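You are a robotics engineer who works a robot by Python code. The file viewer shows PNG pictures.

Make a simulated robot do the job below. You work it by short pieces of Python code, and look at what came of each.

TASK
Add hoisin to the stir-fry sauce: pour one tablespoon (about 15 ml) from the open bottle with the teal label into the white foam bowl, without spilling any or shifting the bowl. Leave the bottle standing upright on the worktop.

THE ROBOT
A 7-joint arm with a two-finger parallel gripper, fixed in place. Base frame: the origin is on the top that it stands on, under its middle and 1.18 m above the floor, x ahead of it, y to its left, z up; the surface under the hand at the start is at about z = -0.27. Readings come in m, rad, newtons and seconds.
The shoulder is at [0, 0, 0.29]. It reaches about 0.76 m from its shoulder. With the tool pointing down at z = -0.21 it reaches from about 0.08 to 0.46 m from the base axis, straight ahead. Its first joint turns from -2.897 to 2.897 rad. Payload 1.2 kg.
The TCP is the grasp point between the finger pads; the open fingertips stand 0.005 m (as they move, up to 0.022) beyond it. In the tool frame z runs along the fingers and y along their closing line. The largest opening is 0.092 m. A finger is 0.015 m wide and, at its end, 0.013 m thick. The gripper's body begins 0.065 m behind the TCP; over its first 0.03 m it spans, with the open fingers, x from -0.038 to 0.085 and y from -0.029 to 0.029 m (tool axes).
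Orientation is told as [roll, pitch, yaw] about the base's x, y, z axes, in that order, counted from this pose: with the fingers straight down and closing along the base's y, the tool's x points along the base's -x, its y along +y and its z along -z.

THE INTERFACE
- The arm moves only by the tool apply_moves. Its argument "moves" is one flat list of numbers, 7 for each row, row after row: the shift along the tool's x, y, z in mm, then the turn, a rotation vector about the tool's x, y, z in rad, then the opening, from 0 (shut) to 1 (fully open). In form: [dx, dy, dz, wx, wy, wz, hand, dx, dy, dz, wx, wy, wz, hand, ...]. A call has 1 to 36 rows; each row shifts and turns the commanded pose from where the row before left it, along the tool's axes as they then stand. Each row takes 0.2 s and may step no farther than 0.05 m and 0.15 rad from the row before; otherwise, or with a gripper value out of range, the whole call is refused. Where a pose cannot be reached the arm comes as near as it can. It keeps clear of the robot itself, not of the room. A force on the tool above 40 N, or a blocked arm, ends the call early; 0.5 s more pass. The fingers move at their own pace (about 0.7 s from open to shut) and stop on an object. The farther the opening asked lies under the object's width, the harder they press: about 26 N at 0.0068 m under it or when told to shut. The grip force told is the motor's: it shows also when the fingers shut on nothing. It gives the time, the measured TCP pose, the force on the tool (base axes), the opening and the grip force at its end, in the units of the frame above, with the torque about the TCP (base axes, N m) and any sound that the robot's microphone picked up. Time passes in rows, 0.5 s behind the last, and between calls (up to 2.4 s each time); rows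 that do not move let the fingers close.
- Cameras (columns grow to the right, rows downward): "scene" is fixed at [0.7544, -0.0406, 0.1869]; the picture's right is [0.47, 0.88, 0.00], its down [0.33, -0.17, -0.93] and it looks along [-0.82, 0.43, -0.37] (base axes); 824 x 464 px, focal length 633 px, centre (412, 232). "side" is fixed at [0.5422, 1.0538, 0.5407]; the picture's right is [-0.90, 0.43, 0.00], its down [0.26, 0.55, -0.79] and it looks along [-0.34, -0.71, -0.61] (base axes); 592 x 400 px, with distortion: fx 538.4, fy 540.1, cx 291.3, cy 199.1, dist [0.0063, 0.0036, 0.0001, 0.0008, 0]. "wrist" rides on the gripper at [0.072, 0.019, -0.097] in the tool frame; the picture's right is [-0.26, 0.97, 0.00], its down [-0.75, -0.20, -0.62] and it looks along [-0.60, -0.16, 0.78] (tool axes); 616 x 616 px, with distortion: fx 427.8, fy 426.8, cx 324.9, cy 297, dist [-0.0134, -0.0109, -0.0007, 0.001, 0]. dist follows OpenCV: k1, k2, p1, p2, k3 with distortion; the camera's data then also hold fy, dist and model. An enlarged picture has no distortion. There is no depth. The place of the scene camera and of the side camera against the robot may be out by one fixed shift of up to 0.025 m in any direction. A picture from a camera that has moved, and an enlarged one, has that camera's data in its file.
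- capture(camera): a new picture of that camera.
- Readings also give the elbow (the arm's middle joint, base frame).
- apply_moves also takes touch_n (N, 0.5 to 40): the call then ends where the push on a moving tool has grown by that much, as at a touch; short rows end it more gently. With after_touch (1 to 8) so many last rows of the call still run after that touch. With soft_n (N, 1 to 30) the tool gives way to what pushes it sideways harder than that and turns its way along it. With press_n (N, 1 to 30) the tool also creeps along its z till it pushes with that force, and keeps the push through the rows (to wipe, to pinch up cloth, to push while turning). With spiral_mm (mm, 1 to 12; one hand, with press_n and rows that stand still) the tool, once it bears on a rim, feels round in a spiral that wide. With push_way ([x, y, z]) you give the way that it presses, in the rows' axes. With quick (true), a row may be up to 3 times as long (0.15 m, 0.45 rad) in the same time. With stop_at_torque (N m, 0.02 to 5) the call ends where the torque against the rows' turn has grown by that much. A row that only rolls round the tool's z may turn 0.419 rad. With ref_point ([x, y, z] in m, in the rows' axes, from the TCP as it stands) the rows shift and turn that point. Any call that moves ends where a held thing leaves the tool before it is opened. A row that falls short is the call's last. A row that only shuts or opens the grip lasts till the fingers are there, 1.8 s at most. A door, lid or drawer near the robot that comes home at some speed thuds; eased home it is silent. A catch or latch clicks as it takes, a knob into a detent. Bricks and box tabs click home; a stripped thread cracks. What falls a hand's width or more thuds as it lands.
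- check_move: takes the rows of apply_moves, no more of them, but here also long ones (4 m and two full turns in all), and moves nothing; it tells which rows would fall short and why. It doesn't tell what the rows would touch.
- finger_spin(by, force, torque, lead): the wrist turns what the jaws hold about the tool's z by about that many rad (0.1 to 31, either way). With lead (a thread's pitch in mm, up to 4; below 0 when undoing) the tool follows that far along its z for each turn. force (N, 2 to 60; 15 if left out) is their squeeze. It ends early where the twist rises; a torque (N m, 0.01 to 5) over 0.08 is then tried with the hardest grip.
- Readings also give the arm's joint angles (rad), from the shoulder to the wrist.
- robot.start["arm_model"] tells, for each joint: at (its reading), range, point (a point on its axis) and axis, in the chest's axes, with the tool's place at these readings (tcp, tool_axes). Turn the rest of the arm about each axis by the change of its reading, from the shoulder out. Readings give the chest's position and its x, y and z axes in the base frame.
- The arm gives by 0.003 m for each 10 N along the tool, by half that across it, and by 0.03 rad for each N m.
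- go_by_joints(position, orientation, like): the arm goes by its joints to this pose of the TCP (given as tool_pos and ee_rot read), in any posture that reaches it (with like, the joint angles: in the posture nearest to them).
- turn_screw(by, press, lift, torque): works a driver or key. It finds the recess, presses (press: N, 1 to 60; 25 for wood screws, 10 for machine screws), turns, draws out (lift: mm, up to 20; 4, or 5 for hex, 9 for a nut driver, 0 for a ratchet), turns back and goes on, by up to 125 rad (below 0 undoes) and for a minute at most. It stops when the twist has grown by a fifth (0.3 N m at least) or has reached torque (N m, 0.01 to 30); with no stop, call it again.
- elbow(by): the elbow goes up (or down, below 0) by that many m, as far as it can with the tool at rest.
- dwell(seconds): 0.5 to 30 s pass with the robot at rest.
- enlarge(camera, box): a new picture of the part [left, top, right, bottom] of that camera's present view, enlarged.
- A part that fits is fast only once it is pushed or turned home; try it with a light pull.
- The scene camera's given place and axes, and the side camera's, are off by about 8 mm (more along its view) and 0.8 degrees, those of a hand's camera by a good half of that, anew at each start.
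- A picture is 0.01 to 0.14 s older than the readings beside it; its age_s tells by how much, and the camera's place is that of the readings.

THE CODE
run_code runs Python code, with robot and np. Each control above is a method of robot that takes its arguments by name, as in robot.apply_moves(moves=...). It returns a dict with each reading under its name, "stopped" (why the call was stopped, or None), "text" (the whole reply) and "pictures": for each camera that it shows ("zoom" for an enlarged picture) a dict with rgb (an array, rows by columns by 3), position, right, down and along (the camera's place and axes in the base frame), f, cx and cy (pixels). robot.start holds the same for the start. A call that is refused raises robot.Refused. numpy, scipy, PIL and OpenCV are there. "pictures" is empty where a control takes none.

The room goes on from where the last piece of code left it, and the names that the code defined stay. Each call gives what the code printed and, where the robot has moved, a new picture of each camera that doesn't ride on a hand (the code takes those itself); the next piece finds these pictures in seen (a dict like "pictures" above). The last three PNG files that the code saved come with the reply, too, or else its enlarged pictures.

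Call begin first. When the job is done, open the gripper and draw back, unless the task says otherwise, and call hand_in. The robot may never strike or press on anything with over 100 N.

Request:
begin()

```text
The code runs in /workdir/runs/start0.
time_s: 0.0
tool_pos: [0.0102, 0.3319, 0.1191]
ee_rot: [0.0, 0.0, 0.001]
force: [0.3, -0.2, 0.3]
ft_torque: [0.0, 0.03, -0.01]
opening: 0.092
gripper_force: 0.1
joint angles: [-1.306, 0.517, 0.309, 2.089, 0.176, 0.548, 1.482]
elbow: [0.038, 0.1652, 0.5297]
chest position: [-0.001, 0.0006, 0.2896]
chest axes: [[1.0, 0.0004, 0.0], [-0.0004, 1.0, 0.0], [0.0, 0.0, 1.0]]
at 0 s; pictures: scene, side
```

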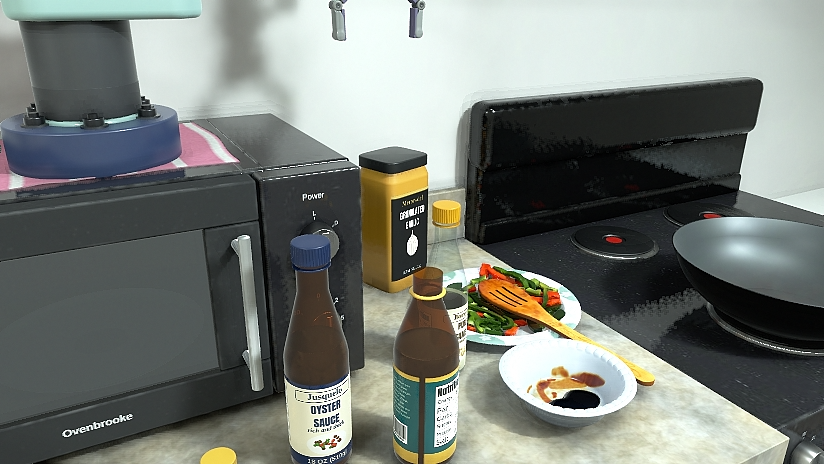

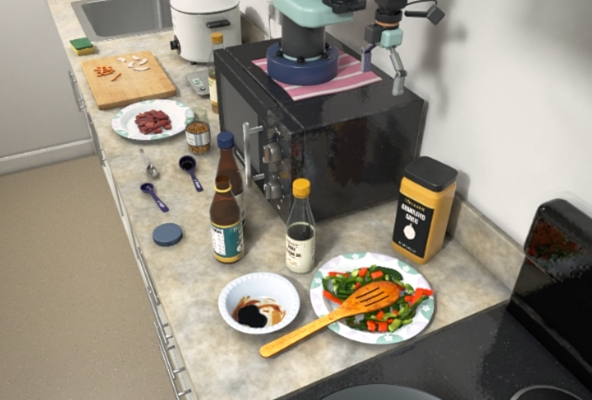

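```python
import numpy as np, json
from PIL import Image
print({k:v for k,v in robot.start.items() if k not in ('pictures',)})
for k,p in robot.start['pictures'].items():
    print(k,{a:b for a,b in p.items() if a!='rgb'})
r=robot.capture(camera='wrist')
print({a:b for a,b in r['pictures']['wrist'].items() if a!='rgb'})
Image.fromarray(r['pictures']['wrist']['rgb']).save('w.png')
z=robot.enlarge(camera='scene',box=[340,220,660,464])
Image.fromarray(z['pictures']['zoom']['rgb']).save('z1.png')
print({a:b for a,b in z['pictures']['zoom'].items() if a!='rgb'})
z=robot.enlarge(camera='side',box=[120,120,340,360])
Image.fromarray(z['pictures']['zoom']['rgb']).save('z2.png')
print({a:b for a,b in z['pictures']['zoom'].items() if a!='rgb'})
```

```text
{'stopped': None, 'text': 'time_s: 0.0\ntool_pos: [0.0102, 0.3319, 0.1191]\nee_rot: [0.0, 0.0, 0.001]\nforce: [0.3, -0.2, 0.3]\nft_torque: [0.0, 0.03, -0.01]\nopening: 0.092\ngripper_force: 0.1\njoint angles: [-1.306, 0.517, 0.309, 2.089, 0.176, 0.548, 1.482]\nelbow: [0.038, 0.1652, 0.5297]\nchest position: [-0.001, 0.0006, 0.2896]\nchest axes: [[1.0, 0.0004, 0.0], [-0.0004, 1.0, 0.0], [0.0, 0.0, 1.0]]', 'time_s': 0.0, 'tool_pos': [0.0102, 0.3319, 0.1191], 'ee_rot': [0.0, 0.0, 0.001], 'force': [0.3, -0.2, 0.3], 'ft_torque': [0.0, 0.03, -0.01], 'opening': 0.092, 'gripper_force': 0.1, 'joint angles': [-1.306, 0.517, 0.309, 2.089, 0.176, 0.548, 1.482], 'elbow': [0.038, 0.1652, 0.5297], 'chest position': [-0.001, 0.0006, 0.2896], 'chest axes': [[1.0, 0.0004, 0.0], [-0.0004, 1.0, 0.0], [0.0, 0.0, 1.0]], 'arm_model': {'at': [-1.30533, 0.51732, 0.30857, 2.08933, 0.1768, 0.54838, 1.48248], 'range': [[-2.86234, 2.86234], [-1.46608, 2.05949], [-2.56563, 2.56563], [0.03491, 2.56563], [-1.46608, 1.46608], [-2.00713, 2.00713], [-3.00197, 3.00197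]], 'point': [[0.0, 0.0, -0.1], [0.0, 0.0, 0.0], [0.0113, 0.0415, 0.0756], [0.0354, 0.1648, 0.2379], [0.0095, 0.304, 0.0721], [0.012, 0.3321, 0.0261], [0.012, 0.3321, -0.0439]], 'axis': [[0.0, 0.0, -1.0], [-0.965, 0.2624, 0.0], [0.1298, 0.4773, 0.8691], [-0.9886, -0.0047, 0.1502], [-0.0752, -0.85, -0.5213], [-0.9961, 0.088, 0.0001], [-0.0001, 0.0, -1.0]], 'slides': [False, False, False, False, False, False, False], 'tcp': [0.012, 0.3321, -0.1699], 'tool_axes': [[-1.0, -0.0002, 0.0001], [-0.0002, 1.0, 0.0], [-0.0001, 0.0, -1.0]]}}
scene {'position': array([ 0.7544, -0.0406,  0.1869]), 'right': array([0.4674, 0.8841, 0.    ]), 'down': array([ 0.3257, -0.1722, -0.9297]), 'along': array([-0.8219,  0.4345, -0.3684]), 'f': 633.2, 'cx': 412.0, 'cy': 232.0, 'age_s': 0.04}
wrist {'position': array([-0.0591,  0.3513,  0.217 ]), 'right': array([2.622e-01, 9.650e-01, 6.000e-04]), 'down': array([ 0.753 , -0.2049,  0.6253]), 'along': array([ 0.6035, -0.1635, -0.7804]), 'f': 427.8, 'cx': 324.9, 'cy': 297.0, 'fy': 426.8, 'dist': array([-0.0134, -0.0109, -0.0007,  0.001 ,  0.    ]), 'model': 'radial', 'age_s': 0.038}
side {'position': array([0.5422, 1.0538, 0.5407]), 'right': array([-0.9029,  0.43  ,  0.    ]), 'down': array([ 0.2637,  0.5538, -0.7898]), 'along': array([-0.3396, -0.713 , -0.6134]), 'f': 538.4, 'cx': 291.3, 'cy': 199.1, 'fy': 540.1, 'dist': array([0.0063, 0.0036, 0.0001, 0.0008, 0.    ]), 'model': 'radial', 'age_s': 0.028}
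{'position': array([-0.0591,  0.3513,  0.217 ]), 'right': array([2.622e-01, 9.650e-01, 6.000e-04]), 'down': array([ 0.753 , -0.2049,  0.6253]), 'along': array([ 0.6035, -0.1635, -0.7804]), 'f': 427.8, 'cx': 324.9, 'cy': 297.0, 'fy': 426.8, 'dist': array([-0.0134, -0.0109, -0.0007,  0.001 ,  0.    ]), 'model': 'radial', 'age_s': 0.038}
{'position': array([ 0.7544, -0.0406,  0.1869]), 'right': array([0.4674, 0.8841, 0.    ]), 'down': array([ 0.3257, -0.1722, -0.9297]), 'along': array([-0.8219,  0.4345, -0.3684]), 'f': 1204.1, 'cx': 244.7, 'cy': 22.8, 'age_s': 0.04}
{'position': array([0.5422, 1.0538, 0.5407]), 'right': array([-0.9029,  0.43  ,  0.    ]), 'down': array([ 0.2637,  0.5538, -0.7898]), 'along': array([-0.3396, -0.713 , -0.6134]), 'f': 897.9, 'cx': 398.2, 'cy': 131.5, 'age_s': 0.028}
at 0 s; pictures: w.png, z1.png, z2.png
```

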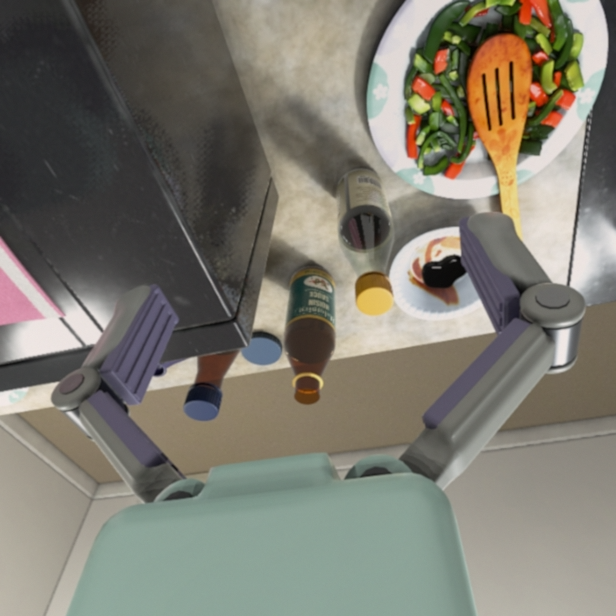

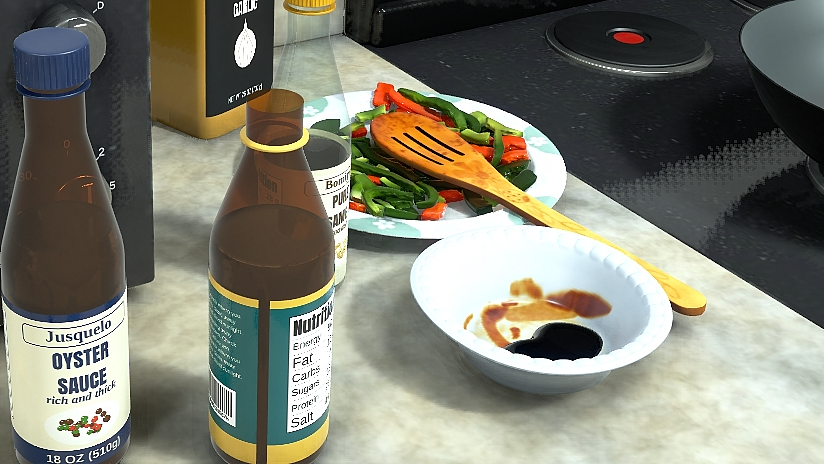

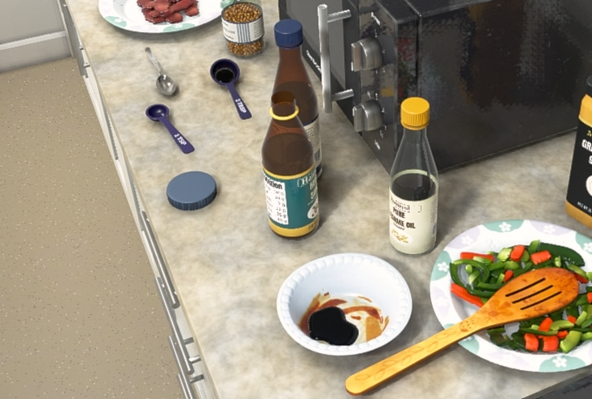

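```python
import cv2
def save(p,name): Image.fromarray(p['rgb']).save(name)
def zoom(cam,box,name=None):
    z=robot.enlarge(camera=cam,box=box)['pictures']['zoom']
    if name: save(z,name)
    return z
def ray(p,u,v):
    fy=p.get('fy',p['f'])
    if 'dist' in p and p['dist'] is not None:
        K=np.array([[p['f'],0,p['cx']],[0,fy,p['cy']],[0,0,1.]])
        xy=cv2.undistortPoints(np.array([[[u,v]]],float),K,np.array(p['dist'],float))[0,0]
    else:
        xy=[(u-p['cx'])/p['f'],(v-p['cy'])/fy]
    d=np.array(p['right'])*xy[0]+np.array(p['down'])*xy[1]+np.array(p['along'])
    return np.array(p['position']),d/np.linalg.norm(d)
def proj(p,X):
    X=np.atleast_2d(X)-p['position']
    c=np.stack([X@p['right'],X@p['down'],X@p['along']],1)
    fy=p.get('fy',p['f'])
    K=np.array([[p['f'],0,p['cx']],[0,fy,p['cy']],[0,0,1.]])
    d=np.array(p['dist'],float) if 'dist' in p else np.zeros(5)
    return cv2.projectPoints(c,np.zeros(3),np.zeros(3),K,d)[0][:,0]
def onz(p,u,v,z):
    o,d=ray(p,u,v); return o+d*(z-o[2])/d[2]
def tri(*obs):
    A=np.zeros((3,3));b=np.zeros(3);R=[]
    for p,u,v in obs:
        o,d=ray(p,u,v);M=np.eye(3)-np.outer(d,d);A+=M;b+=M@o;R.append((o,M))
    X=np.linalg.solve(A,b)
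    return X,[round(float(np.linalg.norm(M@(X-o))),4) for o,M in R]
S0=robot.start['pictures']['scene'];D0=robot.start['pictures']['side'];W0=r['pictures']['wrist']
zs1=zoom('scene',[360,255,500,464],'z1.png')
zd1=zoom('side',[190,160,320,345],'z2.png')
zw1=zoom('wrist',[240,200,500,440],'z3.png')
for z in (zs1,zd1,zw1): print(z['rgb'].shape,z['f'],z['cx'],z['cy'])
for s in (1,5,5):
    d=robot.dwell(seconds=s); print(d['text'])
```

```text
(464, 824, 3) 1405.8 372.0 -51.1
(399, 592, 3) 1165.3 374.5 84.2
(616, 616, 3) 1009.8 201.1 252.8
time_s: 1.0
tool_pos: [0.0104, 0.3319, 0.1191]
ee_rot: [0.0, 0.0, 0.001]
force: [-0.4, -0.2, 0.7]
mean force: [-0.07, -0.14, -0.05]
ft_torque: [0.0, 0.02, 0.02]
opening: 0.092
gripper_force: 0.1
joint angles: [-1.306, 0.517, 0.309, 2.089, 0.176, 0.548, 1.482]
elbow: [0.038, 0.1652, 0.5297]
chest position: [-0.001, 0.0006, 0.2896]
chest axes: [[1.0, 0.0, 0.0], [0.0, 1.0, 0.0], [0.0, 0.0, 1.0]]
time_s: 6.0
tool_pos: [0.0104, 0.3319, 0.1191]
ee_rot: [0.0, 0.0, 0.001]
force: [-0.3, -0.8, -0.7]
mean force: [0.03, -0.03, -0.11]
ft_torque: [-0.01, 0.02, 0.01]
opening: 0.092
gripper_force: 0.1
joint angles: [-1.306, 0.517, 0.309, 2.089, 0.176, 0.548, 1.482]
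elbow: [0.038, 0.1652, 0.5297]
chest position: [-0.001, 0.0006, 0.2896]
chest axes: [[1.0, 0.0, 0.0], [0.0, 1.0, 0.0], [0.0, 0.0, 1.0]]
time_s: 11.0
tool_pos: [0.0104, 0.3319, 0.1191]
ee_rot: [0.0, 0.0, 0.001]
force: [-0.1, -0.9, -0.4]
mean force: [0.07, -0.01, -0.06]
ft_torque: [0.04, -0.03, -0.02]
opening: 0.092
gripper_force: 0.0
joint angles: [-1.306, 0.517, 0.309, 2.089, 0.176, 0.548, 1.482]
elbow: [0.038, 0.1652, 0.5297]
chest position: [-0.001, 0.0006, 0.2896]
chest axes: [[1.0, 0.0, 0.0], [0.0, 1.0, 0.0], [0.0, 0.0, 1.0]]
at 11 s; pictures: scene, side, z1.png, z2.png, z3.png
```

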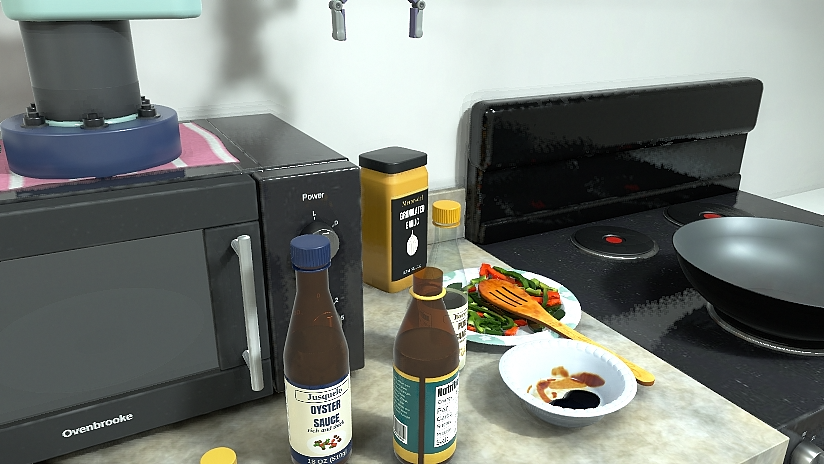

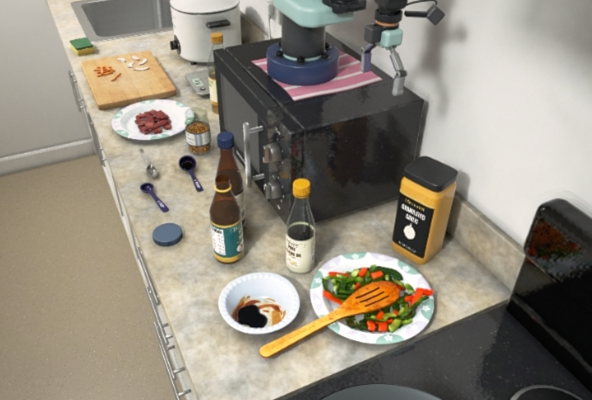

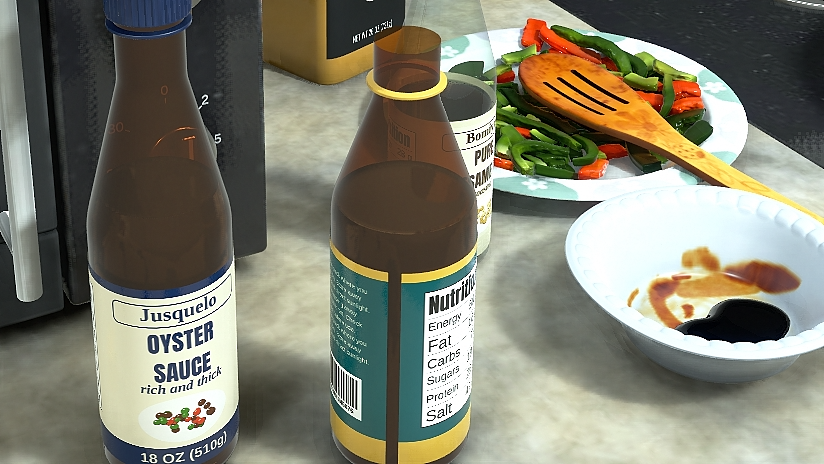

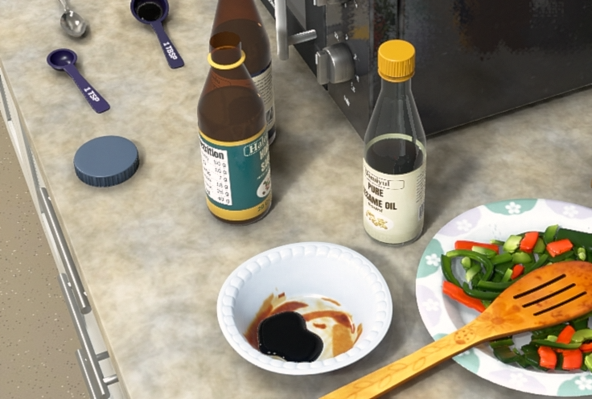

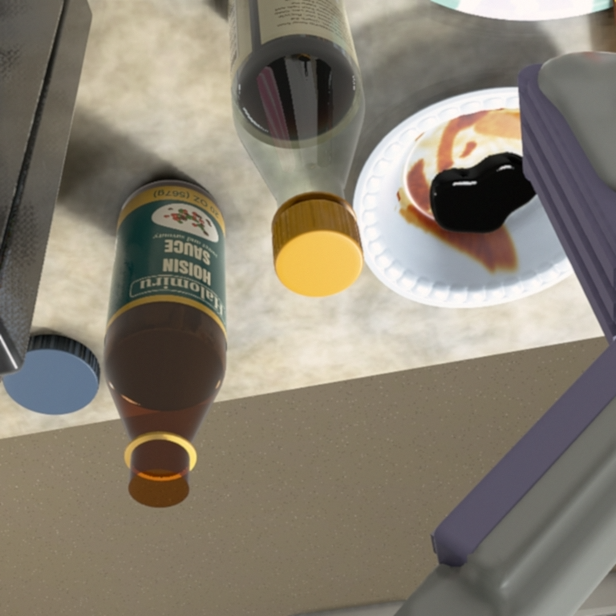

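```python
np.set_printoptions(precision=4,suppress=True,linewidth=160)
print('ring',tri((zs1,407,82),(zd1,226,58),(zw1,160,454)))
print('mouth',tri((zs1,407,40),(zd1,224.5,43),(zw1,158.5,487)))
print(' sw',tri((zs1,407,40),(zw1,158.5,487)),' dw',tri((zd1,224.5,43),(zw1,158.5,487)),' sd',tri((zs1,407,40),(zd1,224.5,43)))
print('sesame cap',tri((S0,446,204),(zd1,397,50),(zw1,317,263)))
print('oyster cap',tri((S0,310,241),(D0,226,136),(W0,202,408)))
print('bowl rim',tri((S0,567,374),(zd1,305,308)))
print('lid',tri((zd1,106,158),(zw1,51,381)))
print('mw top corner front right',tri((S0,359,167),(D0,302,128),(W0,245,345)))
print('spoon end',tri((S0,651,380),(D0,263,352)))
print('garlic',tri((S0,393,155),(D0,431,171)))
for z in (-0.27,):
  print('counter front edge',onz(D0,190,380,z),onz(D0,100,165,z),onz(W0,330,358,z),onz(W0,500,330,z))
  print('mw base', onz(W0,275,180,z), onz(D0,306,226,z), onz(D0,400,195,z))
print('mw top',onz(D0,302,128,0),onz(D0,424,97,0),onz(D0,213,48,0),onz(S0,359,167,0),onz(S0,270,114,0))
```

```text
ring (array([ 0.2925,  0.2289, -0.0899]), [0.0084, 0.0058, 0.0079])
mouth (array([ 0.2926,  0.2292, -0.0713]), [0.0093, 0.0061, 0.0073])
 sw (array([ 0.2831,  0.2325, -0.0696]), [0.0063, 0.0063])  dw (array([ 0.2974,  0.2323, -0.0743]), [0.004, 0.004])  sd (array([ 0.2939,  0.2237, -0.0698]), [0.0064, 0.0064])
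sesame cap (array([ 0.167 ,  0.3241, -0.0552]), [0.0093, 0.006, 0.0079])
oyster cap (array([ 0.2476,  0.1327, -0.0384]), [0.0109, 0.0048, 0.0107])
bowl rim (array([ 0.2976,  0.4071, -0.2362]), [0.0062, 0.0062])
lid (array([ 0.4011,  0.1169, -0.2658]), [0.0054, 0.0054])
mw top corner front right (array([ 0.1306,  0.2316, -0.0007]), [0.0086, 0.0041, 0.0094])
spoon end (array([ 0.3328,  0.5035, -0.2516]), [0.0036, 0.0036])
garlic (array([-0.0893,  0.3767, -0.0659]), [0.0071, 0.0071])
counter front edge [ 0.4669  0.4917 -0.27  ] [ 0.4912 -0.242  -0.27  ] [ 0.4443  0.2235 -0.27  ] [ 0.453   0.4952 -0.27  ]
mw base [ 0.1282  0.2387 -0.27  ] [ 0.1061  0.2171 -0.27  ] [-0.1569  0.2123 -0.27  ]
mw top [0.1259 0.2287 0.    ] [-0.1702  0.2248  0.    ] [ 0.1537 -0.2279  0.    ] [0.142  0.2183 0.    ] [-0.1913  0.2164  0.    ]
at 11 s; pictures: none, as the robot has not moved
```

```python
import time
from scipy.spatial.transform import Rotation as Rot
from scipy.optimize import least_squares
AM=robot.start['arm_model'];CH=np.array([-0.001,0.0006,0.2896])
q0=np.array(AM['at']);QR=np.array(AM['range']);PT=np.array(AM['point']);AX=np.array(AM['axis']);AX/=np.linalg.norm(AX,axis=1)[:,None]
R0=np.diag([-1.,1,-1])
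def rv(w): return Rot.from_rotvec(w).as_matrix()
def rod(a,t):
    K=np.array([[0,-a[2],a[1]],[a[2],0,-a[0]],[-a[1],a[0],0]]);return np.eye(3)+np.sin(t)*K+(1-np.cos(t))*K@K
def fk(q):
    R=np.eye(3);t=np.zeros(3);pts=[]
    for i in range(7):
        pts.append(R@PT[i]+t+CH)
        Ri=rod(AX[i],q[i]-q0[i]);ti=PT[i]-Ri@PT[i]
        t=R@ti+t;R=R@Ri
    return R@np.array(AM['tcp'])+t+CH,R@np.array(AM['tool_axes']).T,np.array(pts)
def Rof(e): return Rot.from_euler('xyz',e).as_matrix()@R0
def eof(R): return Rot.from_matrix(R@R0.T).as_euler('xyz')
def ik(p,R,qi,w=0.002,m=0.05):
    def f(q):
        P,Q,_=fk(q)
        return np.r_[(P-p),0.2*Rot.from_matrix(Q@R.T).as_rotvec(),w*(q-qi)]
    s=least_squares(f,np.clip(qi,QR[:,0]+m+1e-3,QR[:,1]-m-1e-3),bounds=(QR[:,0]+m,QR[:,1]-m))
    return s.x,np.linalg.norm(s.fun[:6])
print(fk(q0))
print('upper',np.linalg.norm(PT[3]),'fore',np.linalg.norm(PT[5]-PT[3]))
for q4 in (0.035,0.2,0.4,0.6):
    q=q0.copy();q[3]=q4;print(q4,np.linalg.norm(fk(q)[2][5]-CH))
t0=time.time()
for i in range(4):
    d=robot.dwell(seconds=30); print(d['mean force'],d['ft_torque'],time.time()-t0)
print(d.keys())
```

```text
(array([0.011 , 0.3327, 0.1197]), array([[-1.    , -0.0002, -0.0001],
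       [-0.0002,  1.    ,  0.    ],
       [ 0.0001,  0.    , -1.    ]]), array([[-0.001 ,  0.0006,  0.1896],
       [-0.001 ,  0.0006,  0.2896],
       [ 0.0103,  0.0421,  0.3652],
       [ 0.0344,  0.1654,  0.5275],
       [ 0.0085,  0.3046,  0.3617],
       [ 0.011 ,  0.3327,  0.3157],
       [ 0.011 ,  0.3327,  0.2457]]))
upper 0.29156236039653677 fore 0.2709171275501053
0.035 0.5601386784715479
0.2 0.5623799544512872
0.4 0.5599768836572366
0.6 0.551988153469309
[0.0, -0.02, -0.02] [0.01, 0.04, 0.01] 21.70603060722351
[0.0, 0.0, 0.01] [0.0, 0.01, 0.01] 43.33249855041504
[0.01, 0.0, -0.05] [0.0, -0.02, 0.0] 64.07996487617493
[-0.02, -0.04, 0.01] [0.03, -0.04, 0.04] 84.56933832168579
dict_keys(['stopped', 'text', 'time_s', 'tool_pos', 'ee_rot', 'force', 'mean force', 'ft_torque', 'opening', 'gripper_force', 'joint angles', 'elbow', 'chest position', 'chest axes', 'pictures'])
at 131 s; pictures: scene, side
```

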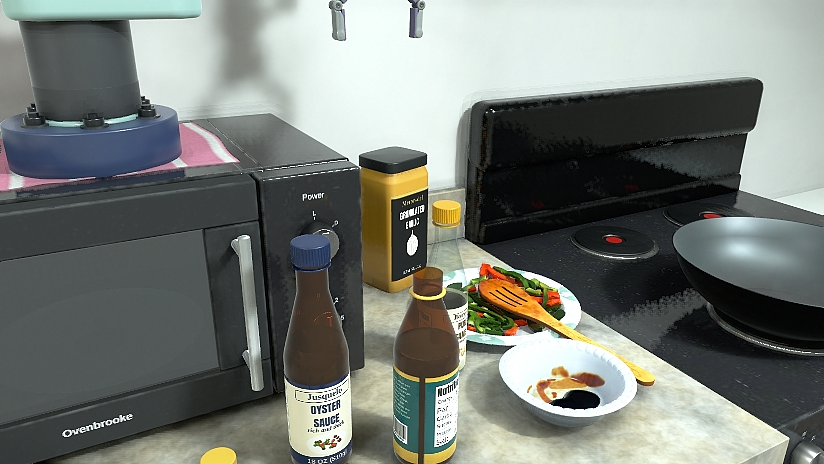

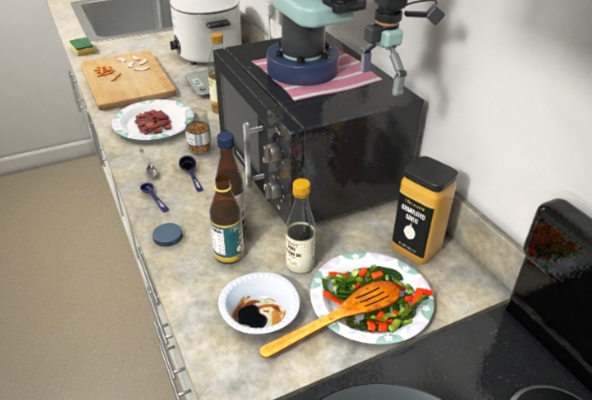

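```python
ST={'p':np.array(d['tool_pos']),'R':Rof(d['ee_rot']),'g':1.0,'last':d}
def rows_for(poses,g=None,p=None,R=None):
    p=ST['p'].copy() if p is None else p;R=ST['R'].copy() if R is None else R;out=[]
    g=ST['g'] if g is None else g
    for P,Q in poses:
        out.append(list(R.T@(P-p)*1000)+list(Rot.from_matrix(R.T@Q).as_rotvec())+[g]);p,R=P,Q
    return out
def interp(p0,Ra,p1,Rb,ds=0.02,da=0.08,ease=True):
    w=Rot.from_matrix(Rb@Ra.T).as_rotvec()
    n=max(1,int(np.ceil(max(np.linalg.norm(p1-p0)/ds,np.linalg.norm(w)/da)*(1.5 if ease else 1))))
    s=np.arange(1,n+1)/n
    if ease: s=3*s**2-2*s**3
    return [(p0+(p1-p0)*t,rv(w*t)@Ra) for t in s]
def brief(d):
    print('t',d['time_s'],'pos',d['tool_pos'],'rot',d['ee_rot'],'F',d['force'],d.get('mean force'),'T',d['ft_torque'],'open',d['opening'],d['gripper_force'],'q',d['joint angles'],'stop',d['stopped'])
    for l in d['text'].split('\n'):
        if l.split(':')[0] not in ('time_s','tool_pos','ee_rot','force','mean force','ft_torque','opening','gripper_force','joint angles','elbow','chest position','chest axes'): print('  >>',l)
def run(poses,g=None,quiet=False,**kw):
    if g is not None: ST['g']=g
    for i in range(0,len(poses),36):
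        ch=poses[i:i+36]
        d=robot.apply_moves(moves=[float(x) for r_ in rows_for(ch) for x in r_],**kw)
        ST['last']=d
        if d['stopped']:
            ST['p']=np.array(d['tool_pos']);ST['R']=Rof(d['ee_rot']);brief(d);return d
        ST['p'],ST['R']=ch[-1][0].copy(),ch[-1][1].copy()
    if not quiet:
        brief(d);print('  err mm',(np.array(d['tool_pos'])-ST['p'])*1000,'rad',Rot.from_matrix(Rof(d['ee_rot'])@ST['R'].T).as_rotvec())
    return d
def goto(p,R=None,ds=0.025,da=0.1,g=None,**kw):
    R=ST['R'] if R is None else R
    return run(interp(ST['p'],ST['R'],np.array(p,float),R,ds,da),g=g,**kw)
def check(poses):
    c=robot.check_move(moves=[float(x) for r_ in rows_for(poses) for x in r_]);print(c['text'])
def cap(cam='wrist',name=None):
    p=robot.capture(camera=cam)['pictures'][cam]
    if name: save(p,name)
    return p
tg=np.array([0.20,0.33,0.09])
check([(tg,ST['R'])])
d=goto(tg)
robot.dwell(seconds=0.5)
W1=cap('wrist','w.png');print(d['pictures'].keys())
```

```text
every row is in reach
t 133.8 pos [0.2018, 0.3299, 0.0909] rot [0.0, 0.001, 0.001] F [-0.1, -0.3, -0.3] None T [-0.02, 0.01, 0.01] open 0.092 0.1 q [-0.972, 0.7, 0.075, 1.843, 0.058, 0.6, 0.997] stop None
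  >> joints allow a turn about the tool's z of: [2.094, -3.84]
  err mm [ 1.8 -0.1  0.9] rad [-0.     0.001 -0.   ]
dict_keys([])
at 134 s; pictures: scene, side, w.png
```

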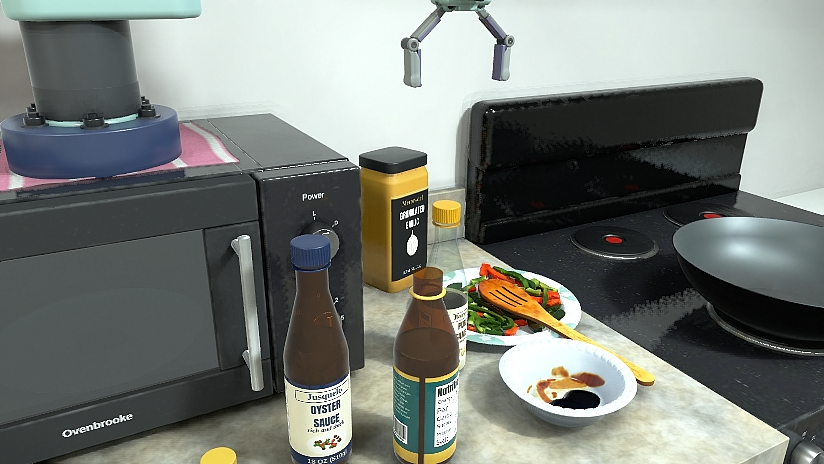

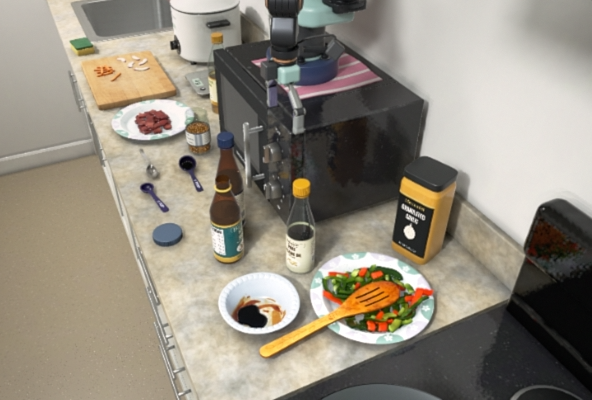

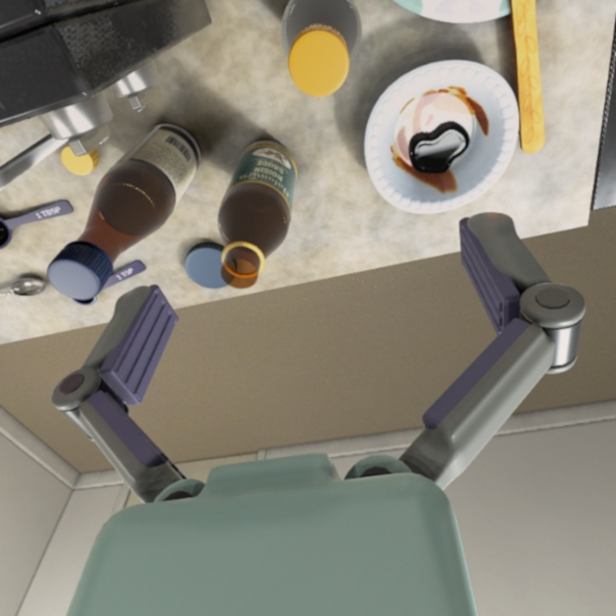

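```python
VW=[W0,W1];FX=[]
def survey(p,e,name):
    R=Rof(e);check([(np.array(p),R)])
    goto(p,R);d=robot.dwell(seconds=1)
    w=cap('wrist',name);VW.append(w)
    FX.append((np.array(d['tool_pos']),Rof(d['ee_rot']),cap('scene'),cap('side')))
survey([0.31,0.36,0.05],[0,0,0],'w2.png')
survey([0.35,0.22,0.05],[0,0,0],'w3.png')
survey([0.35,0.28,0.03],[0,0,1.2],'w4.png')
```

```text
every row is in reach
t 136.2 pos [0.3122, 0.3592, 0.051] rot [0.0, 0.001, 0.001] F [0.0, 0.0, 0.8] None T [0.03, 0.03, -0.02] open 0.092 0.0 q [-0.853, 1.021, 0.007, 1.33, 0.007, 0.792, 0.852] stop None
  >> joints allow a turn about the tool's z of: [2.967, -4.712]
  err mm [ 2.2 -0.8  1. ] rad [-0.     0.001  0.001]
every row is in reach
t 139.5 pos [0.3529, 0.2202, 0.0521] rot [0.0, 0.0, 0.001] F [1.0, 0.6, 1.4] None T [-0.02, -0.03, 0.03] open 0.092 0.2 q [-0.651, 0.871, -0.152, 1.686, -0.14, 0.585, 0.63] stop None
  >> joints allow a turn about the tool's z of: [2.967, -4.014]
  err mm [2.9 0.2 2.1] rad [0.    0.    0.001]
every row is in reach
t 144.2 pos [0.3519, 0.2801, 0.0311] rot [0.0, 0.005, 1.196] F [-0.8, 0.0, 0.1] None T [0.0, 0.03, 0.04] open 0.092 0.1 q [-0.834, 1.026, -0.309, 1.468, -0.328, 0.646, -0.323] stop None
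  >> joints allow a turn about the tool's z of: [4.363, -3.316]
  err mm [1.9 0.1 1.1] rad [-0.0047  0.0018 -0.004 ]
at 145 s; pictures: scene, side, w2.png, w3.png, w4.png
```

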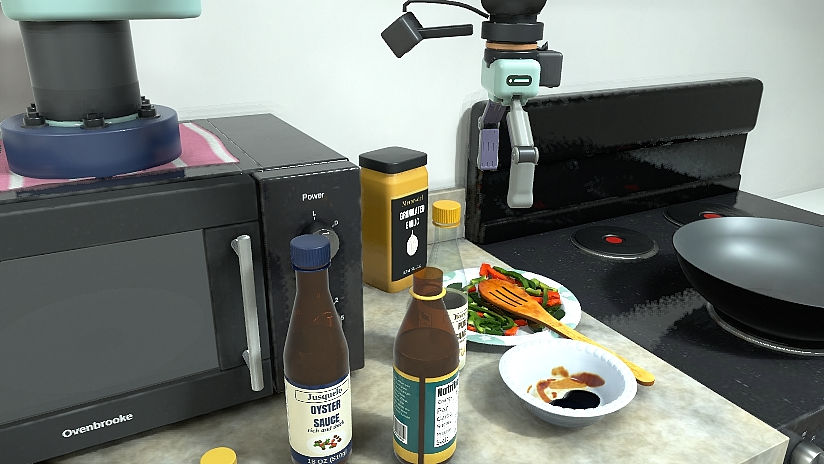

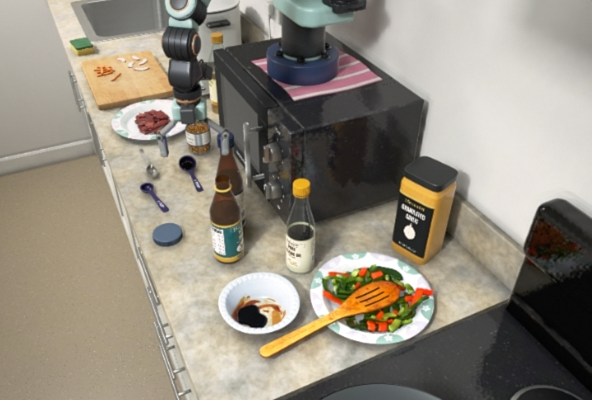

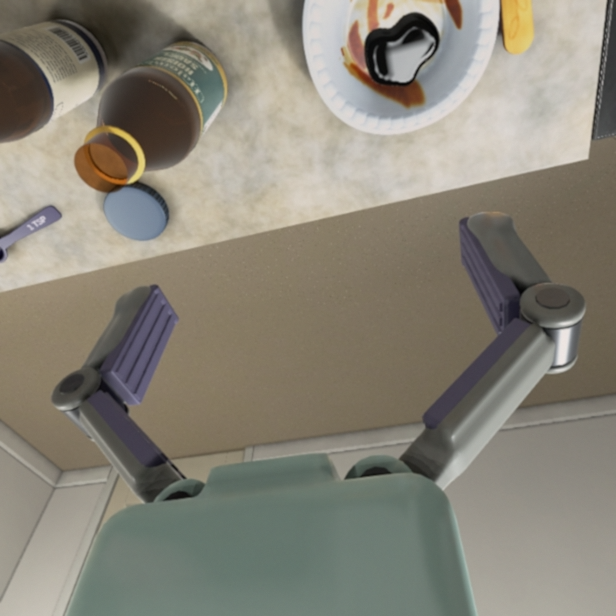

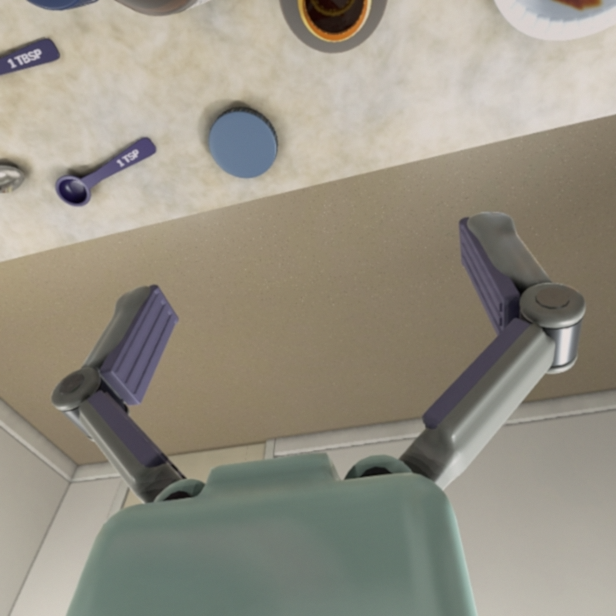

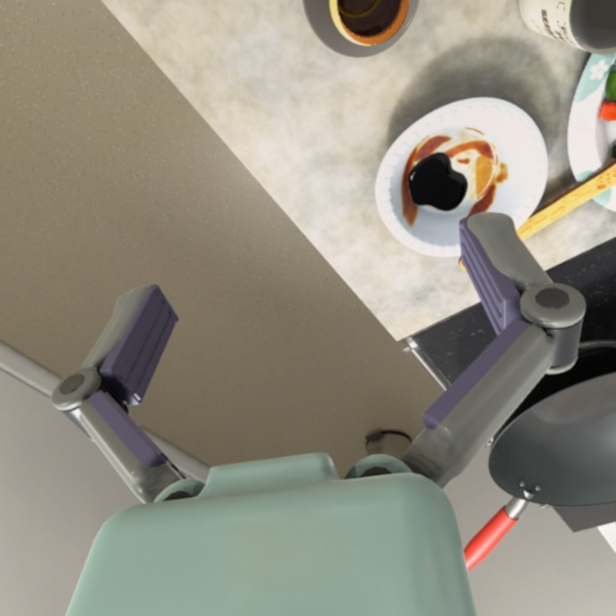

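```python
def grid_overlay(z,P,R,plane,name,xs,zs):
    im=z['rgb'].copy()
    for a in xs:
        for b in zs:
            v=np.array([a,0,b]) if plane=='xz' else np.array([0,a,b])
            u=proj(z,P+R@v)[0]
            cv2.circle(im,(int(round(u[0])),int(round(u[1]))),2 if (abs(a)>1e-6 or abs(b)>1e-6) else 4,(255,0,0),-1)
    Image.fromarray(im).save(name)
P,R=FX[-1][0],FX[-1][1]
z=zoom('scene',[350,0,620,230]);zh=z
grid_overlay(z,P,R,'xz','z1.png',np.arange(-0.06,0.121,0.02),np.arange(-0.2,0.021,0.02))
zh2=zoom('side',[130,0,260,180])
grid_overlay(zh2,P,R,'yz','z2.png',np.arange(-0.06,0.061,0.02),np.arange(-0.26,0.021,0.02))
```

```text
at 145 s; pictures: z1.png, z2.png
```

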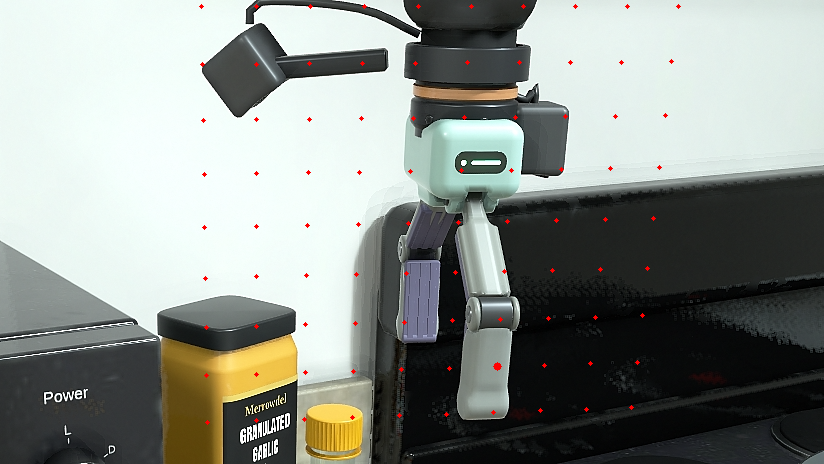

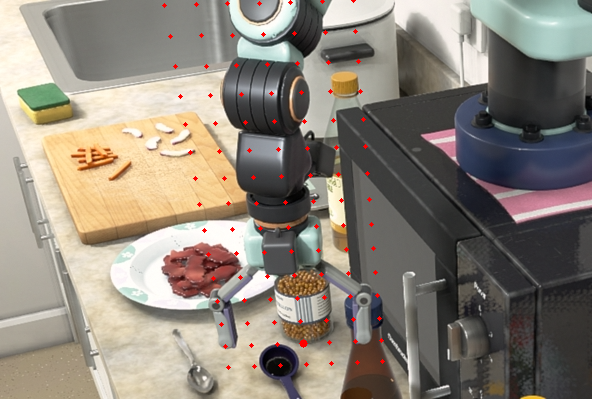

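```python
VP=[(np.array(robot.start['tool_pos']),Rof(robot.start['ee_rot'])),None]+[(f[0],f[1]) for f in FX]
for p,e,n in (([0.33,0.25,0.06],[0,0.55,0.6],'w2.png'),([0.27,0.33,0.07],[0,0.4,-0.6],'w3.png'),([0.25,0.16,0.08],[0,0.15,1.2],'w4.png')):
    q,err=ik(np.array(p),Rof(e),np.array(ST['last']['joint angles']));print('ik',q,err)
    check([(np.array(p),Rof(e))])
```

```text
ik [-0.6254  1.2107  0.0165  0.9979 -0.0354  1.4823  0.0698] 6.277683689728952e-05
every row is in reach
ik [-0.4511  0.9562  0.3617  1.5523 -0.1257  0.7786  1.3664] 3.80989216835549e-05
every row is in reach
ik [-0.9543  0.6472 -0.4354  2.1397 -0.1967  0.5181 -0.5294] 2.751522101909987e-05
every row is in reach
at 145 s; pictures: scene, side
```

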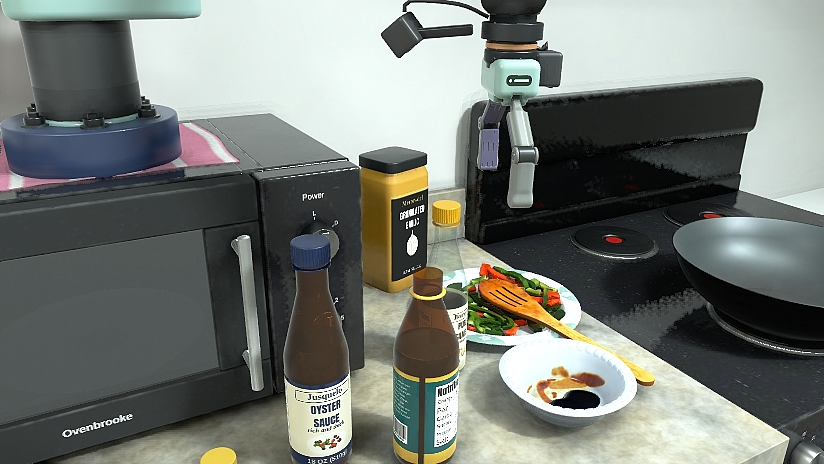

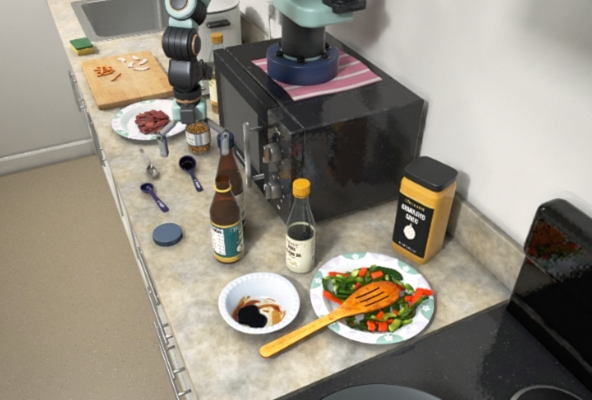

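```python
survey([0.25,0.16,0.08],[0,0.15,1.2],'w2.png')
survey([0.33,0.25,0.06],[0,0.55,0.6],'w3.png')
survey([0.27,0.33,0.07],[0,0.4,-0.6],'w4.png')
```

```text
every row is in reach
t 147.7 pos [0.2509, 0.1596, 0.0796] rot [-0.001, 0.147, 1.203] F [0.0, 0.7, 0.0] None T [-0.02, 0.0, -0.04] open 0.092 0.1 q [-0.993, 0.658, -0.487, 2.138, -0.234, 0.517, -0.518] stop None
  >> joints allow a turn about the tool's z of: [3.491, -2.618]
  err mm [ 0.9 -0.4 -0.4] rad [ 0.0024 -0.002   0.0031]
every row is in reach
t 151.3 pos [0.3312, 0.2509, 0.0619] rot [-0.006, 0.549, 0.6] F [-0.5, -0.2, -0.2] None T [0.01, -0.02, -0.02] open 0.092 0.1 q [-0.623, 1.215, -0.017, 0.988, -0.227, 1.485, 0.234] stop None
  >> joints allow a turn about the tool's z of: [4.189, -4.363]
  err mm [1.2 0.9 1.9] rad [-0.0037 -0.0037  0.0031]
every row is in reach
t 156.2 pos [0.2712, 0.3293, 0.0713] rot [-0.001, 0.4, -0.596] F [0.3, -0.6, 0.2] None T [0.0, 0.01, 0.0] open 0.092 0.0 q [-0.351, 1.0, 0.565, 1.545, 0.117, 0.789, 1.227] stop None
  >> joints allow a turn about the tool's z of: [2.443, -4.887]
  err mm [ 1.2 -0.7  1.3] rad [-0.0008  0.0005  0.0044]
at 157 s; pictures: scene, side, w2.png, w3.png, w4.png
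```

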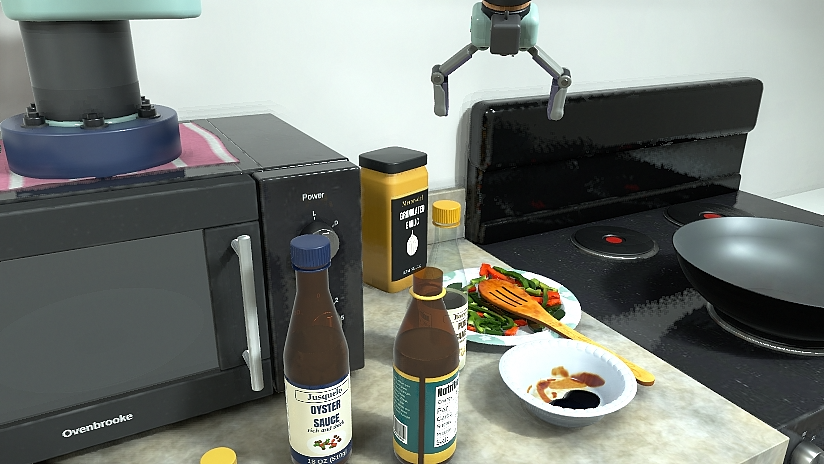

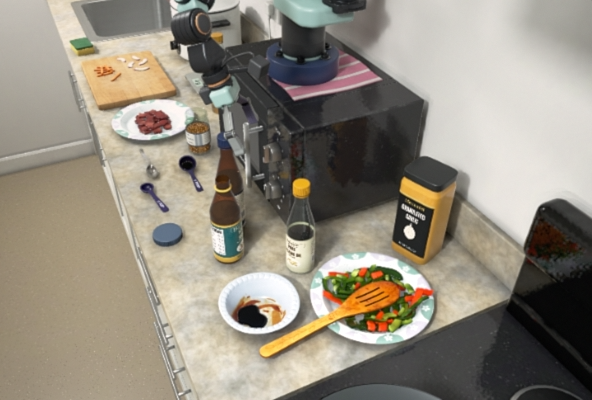

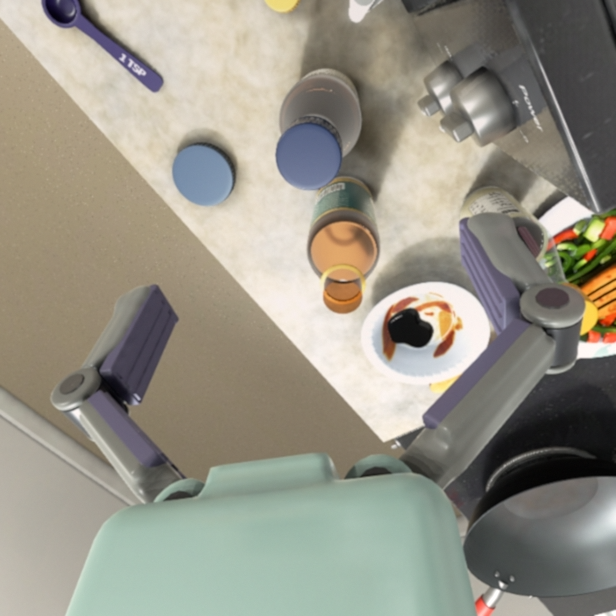

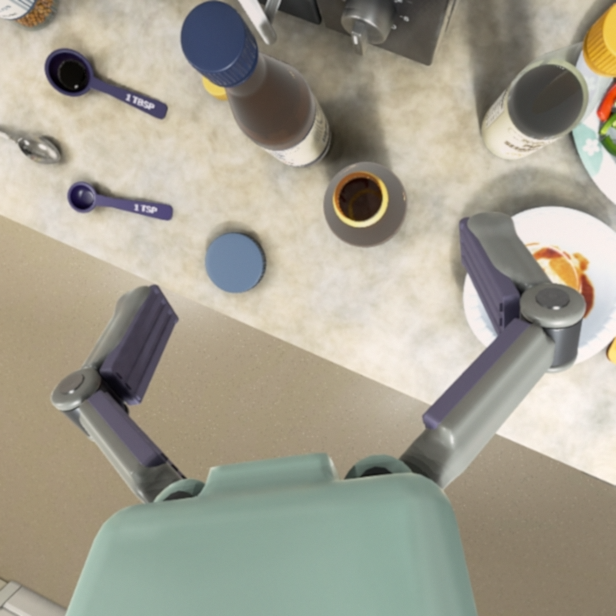

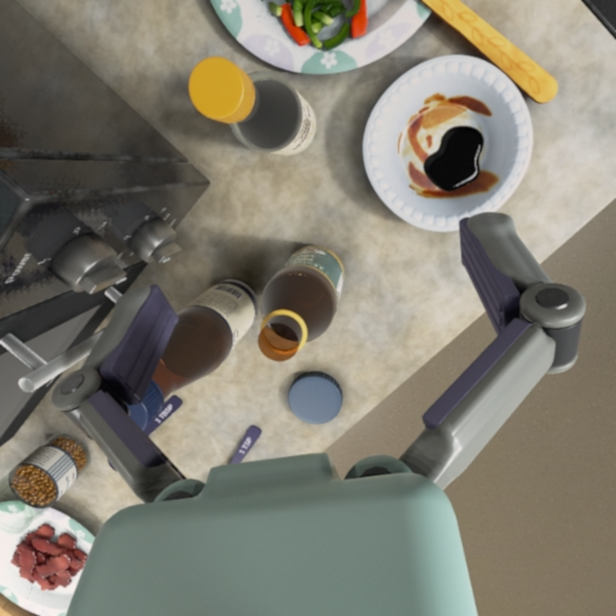

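```python
mask=np.full((616,616),255,np.uint8)
cv2.fillPoly(mask,[np.array([[45,390],[110,290],[160,278],[186,320],[140,400],[190,470],[340,445],[420,440],[420,410],[490,335],[452,250],[455,210],[515,205],[555,278],[592,295],[585,375],[545,385],[455,490],[485,616],[60,616],[100,510],[130,490]])],0)
sift=cv2.SIFT_create(contrastThreshold=0.01)
KP=[]
for w in VW:
    g=cv2.cvtColor(w['rgb'],cv2.COLOR_RGB2GRAY);KP.append(sift.detectAndCompute(g,mask))
bf=cv2.BFMatcher();M=[]
for i in range(len(VW)):
    for j in range(i+1,len(VW)):
        n=0
        for a,b in bf.knnMatch(KP[i][1],KP[j][1],k=2):
            if a.distance<0.72*b.distance:
                u=KP[i][0][a.queryIdx].pt;v=KP[j][0][a.trainIdx].pt
                X,e=tri((VW[i],*u),(VW[j],*v))
                if e[0]<0.006 and -0.3<X[2]<0.02 and 0<X[0]<0.5: M.append((i,j,u,v));n+=1
        print(i,j,n,end=' | ')
def corr(p,x):
    C=np.stack([p['right'],p['down'],p['along']],1);o=dict(p)
    o['position']=p['position']+C@x[:3];C2=C@rv(x[3:6])
    o['right'],o['down'],o['along']=C2.T;return o
def nrm(p,u,v):
    o,d_=ray(p,u,v);C=np.stack([p['right'],p['down'],p['along']],1);return np.linalg.solve(C,d_)
I=np.array([m[0] for m in M]);J=np.array([m[1] for m in M])
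NA=np.array([nrm(VW[m[0]],*m[2]) for m in M]);NB=np.array([nrm(VW[m[1]],*m[3]) for m in M])
def geo(x):
    cs=[corr(w,x) for w in VW];O=np.array([c['position'] for c in cs]);C=np.array([np.stack([c['right'],c['down'],c['along']],1) for c in cs])
    a=np.einsum('nij,nj->ni',C[I],NA);b=np.einsum('nij,nj->ni',C[J],NB);n=np.cross(a,b);nn=np.linalg.norm(n,axis=1)
    dd=O[J]-O[I];e=(dd*n).sum(1)/nn
    t=(np.cross(dd,b)*n).sum(1)/nn**2
    return e,O[I]+a*t[:,None]
s=least_squares(lambda x:np.r_[geo(x)[0]/0.0007,x[:3]/0.004,x[3:]/0.008],np.zeros(6),loss='soft_l1')
XW=s.x;e,X=geo(XW);print('\n',XW,np.median(abs(geo(np.zeros(6))[0])),np.median(abs(e)))
sel=(X[:,2]<-0.255)&(abs(e)<0.001);print(np.percentile(X[sel,2],[10,25,50,75,90]),sel.sum())
```

```text
0 1 43 | 0 2 16 | 0 3 1 | 0 4 5 | 0 5 17 | 0 6 24 | 0 7 55 | 1 2 114 | 1 3 39 | 1 4 47 | 1 5 33 | 1 6 69 | 1 7 137 | 2 3 53 | 2 4 55 | 2 5 16 | 2 6 64 | 2 7 144 | 3 4 2 | 3 5 46 | 3 6 131 | 3 7 63 | 4 5 50 | 4 6 74 | 4 7 61 | 5 6 79 | 5 7 7 | 6 7 91 | 
 [ 0.0034  0.0073 -0.0084  0.0027  0.0078 -0.0135] 0.0041002721472599216 0.0010657750967322237
[-0.2773 -0.2741 -0.2701 -0.2655 -0.2595] 589
at 157 s; pictures: none, as the robot has not moved
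```

```python
def cams(x): return [corr(w,x[:6]+x[6+6*i:12+6*i]) for i,w in enumerate(VW)]
def geo2(x):
    cs=cams(x);O=np.array([c['position'] for c in cs]);C=np.array([np.stack([c['right'],c['down'],c['along']],1) for c in cs])
    a=np.einsum('nij,nj->ni',C[I],NA);b=np.einsum('nij,nj->ni',C[J],NB);n=np.cross(a,b);nn=np.linalg.norm(n,axis=1)
    dd=O[J]-O[I];e=(dd*n).sum(1)/nn
    t=(np.cross(dd,b)*n).sum(1)/nn**2
    return e,O[I]+a*t[:,None]
sig=np.r_[[0.003]*3,[0.006]*3,np.tile([0.001]*3+[0.003]*3,len(VW))]
s=least_squares(lambda x:np.r_[geo2(x)[0]/0.0006,x/sig*2],np.zeros(len(sig)),loss='soft_l1',x_scale=sig)
print(s.x.reshape(-1,6));e,X=geo2(s.x);print(np.median(abs(e)))
sel=(X[:,2]<-0.255)&(abs(e)<0.001);print(np.percentile(X[sel,2],[10,25,50,75,90]),sel.sum())
A=np.c_[X[sel,:2]-[0.3,0.3],np.ones(sel.sum())];print('plane',least_squares(lambda c:(A@c-X[sel,2])/0.001,[0,0,-0.27],loss='cauchy').x)
CW=cams(s.x)
obs={'ring':{0:(307.5,381.5),1:(243,260),2:(113,156),5:(343,282),6:(361,198),7:(283,331)},
'lid':{0:(261.5,350.5),2:(136,213),3:(243,144),5:(203,175),6:(235,263),7:(315,399)},
'ses':{0:(374,301),1:(319,63),7:(217,89)},
'oys':{0:(202,408),1:(75,278),5:(308,156),6:(213,36)}}
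for k,o in obs.items():
    print(k,tri(*[(CW[i],*u) for i,u in o.items()]),tri(*[(VW[i],*u) for i,u in o.items()]))
for (P,R,_,_),w in zip(FX,VW[2:]): print(R.T@(w['position']-P),R.T@w['along'],R.T@w['right'])
```

```text
[[ 0.0058  0.001  -0.0009 -0.0054  0.0032 -0.0101]
 [ 0.0002  0.0003  0.0006 -0.0007  0.0014  0.0004]
 [ 0.0001 -0.0005  0.0002 -0.0006 -0.      0.0009]
 [-0.0012  0.0001 -0.0002  0.0028 -0.0041 -0.0009]
 [-0.0003 -0.0002 -0.0001  0.0004 -0.0019 -0.0003]
 [ 0.0002 -0.0003 -0.      0.      0.0015  0.0005]
 [ 0.0004  0.0002  0.0002  0.0005  0.0002  0.0007]
 [-0.0002  0.0002 -0.0001 -0.0042 -0.0003 -0.0009]
 [ 0.0003  0.0001 -0.0005 -0.0003  0.0019 -0.0015]]
0.00020177354274077456
[-0.2713 -0.2701 -0.2693 -0.2682 -0.2651] 1278
plane [-0.0011 -0.0003 -0.2694]
ring (array([ 0.2956,  0.2446, -0.0878]), [0.0008, 0.0009, 0.0011, 0.0006, 0.001, 0.0001]) (array([ 0.2937,  0.2383, -0.0925]), [0.0029, 0.0007, 0.0014, 0.0069, 0.0003, 0.0059])
lid (array([ 0.3985,  0.132 , -0.2592]), [0.0006, 0.0, 0.0007, 0.0007, 0.0004, 0.0002]) (array([ 0.3962,  0.1242, -0.2668]), [0.0023, 0.0026, 0.0029, 0.007, 0.0026, 0.0057])
ses (array([ 0.1733,  0.3393, -0.057 ]), [0.0007, 0.0007, 0.0001]) (array([ 0.1683,  0.3348, -0.0568]), [0.003, 0.0017, 0.0028])
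oys (array([ 0.2517,  0.15  , -0.0382]), [0.0012, 0.0006, 0.0008, 0.0011]) (array([ 0.2503,  0.1426, -0.0421]), [0.0036, 0.0015, 0.007, 0.0028])
[ 0.0729  0.0215 -0.098 ] [-0.6056 -0.1629  0.7789] [-0.2613  0.9652 -0.0013]
[ 0.0744  0.0205 -0.0969] [-0.6033 -0.163   0.7806] [-0.2621  0.965  -0.001 ]
[ 0.0735  0.0191 -0.0976] [-0.6025 -0.1662  0.7807] [-0.2639  0.9646  0.0016]
[ 0.0705  0.0197 -0.099 ] [-0.6031 -0.1659  0.7801] [-0.2627  0.9649  0.0021]
[ 0.0729  0.0205 -0.0963] [-0.6024 -0.1638  0.7813] [-0.2636  0.9646 -0.001 ]
[ 0.0715  0.0203 -0.0981] [-0.6007 -0.1657  0.7822] [-0.2644  0.9644  0.0012]
at 157 s; pictures: none, as the robot has not moved
```

```python
XW=s.x[:6].copy()
P,R=FX[-1][0],FX[-1][1]
pts=np.array([[a,b,c] for b in (-0.046,0.046) for a in (-0.0075,0.0075) for c in (0.005,)])
wn=dict(VW[-1]);wn['position']=P+R@np.array([0.0725,0.02,-0.0977])
print('nominal',proj(wn,P+pts@R.T).round(1).tolist());print('corr',proj(corr(wn,XW),P+pts@R.T).round(1).tolist())
zw=zoom('wrist',[40,190,600,450],'z1.png');print(zw['f'],zw['cx'],zw['cy'])
zs2=zoom('scene',[485,320,665,440],'z2.png');print(zs2['f'],zs2['cx'],zs2['cy'])
zw2=zoom('wrist',[345,40,565,245],'z3.png');print(zw2['f'],zw2['cx'],zw2['cy'])
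```

```text
nominal [[195.1, 327.4], [173.2, 292.6], [484.6, 266.1], [482.3, 221.7]]
corr [[176.6, 320.4], [154.0, 285.3], [462.6, 262.0], [459.3, 217.6]]
465.0 314.1 282.2
2448.4 -218.3 -340.3
1182.7 -55.4 740.3
at 157 s; pictures: z1.png, z2.png, z3.png
```

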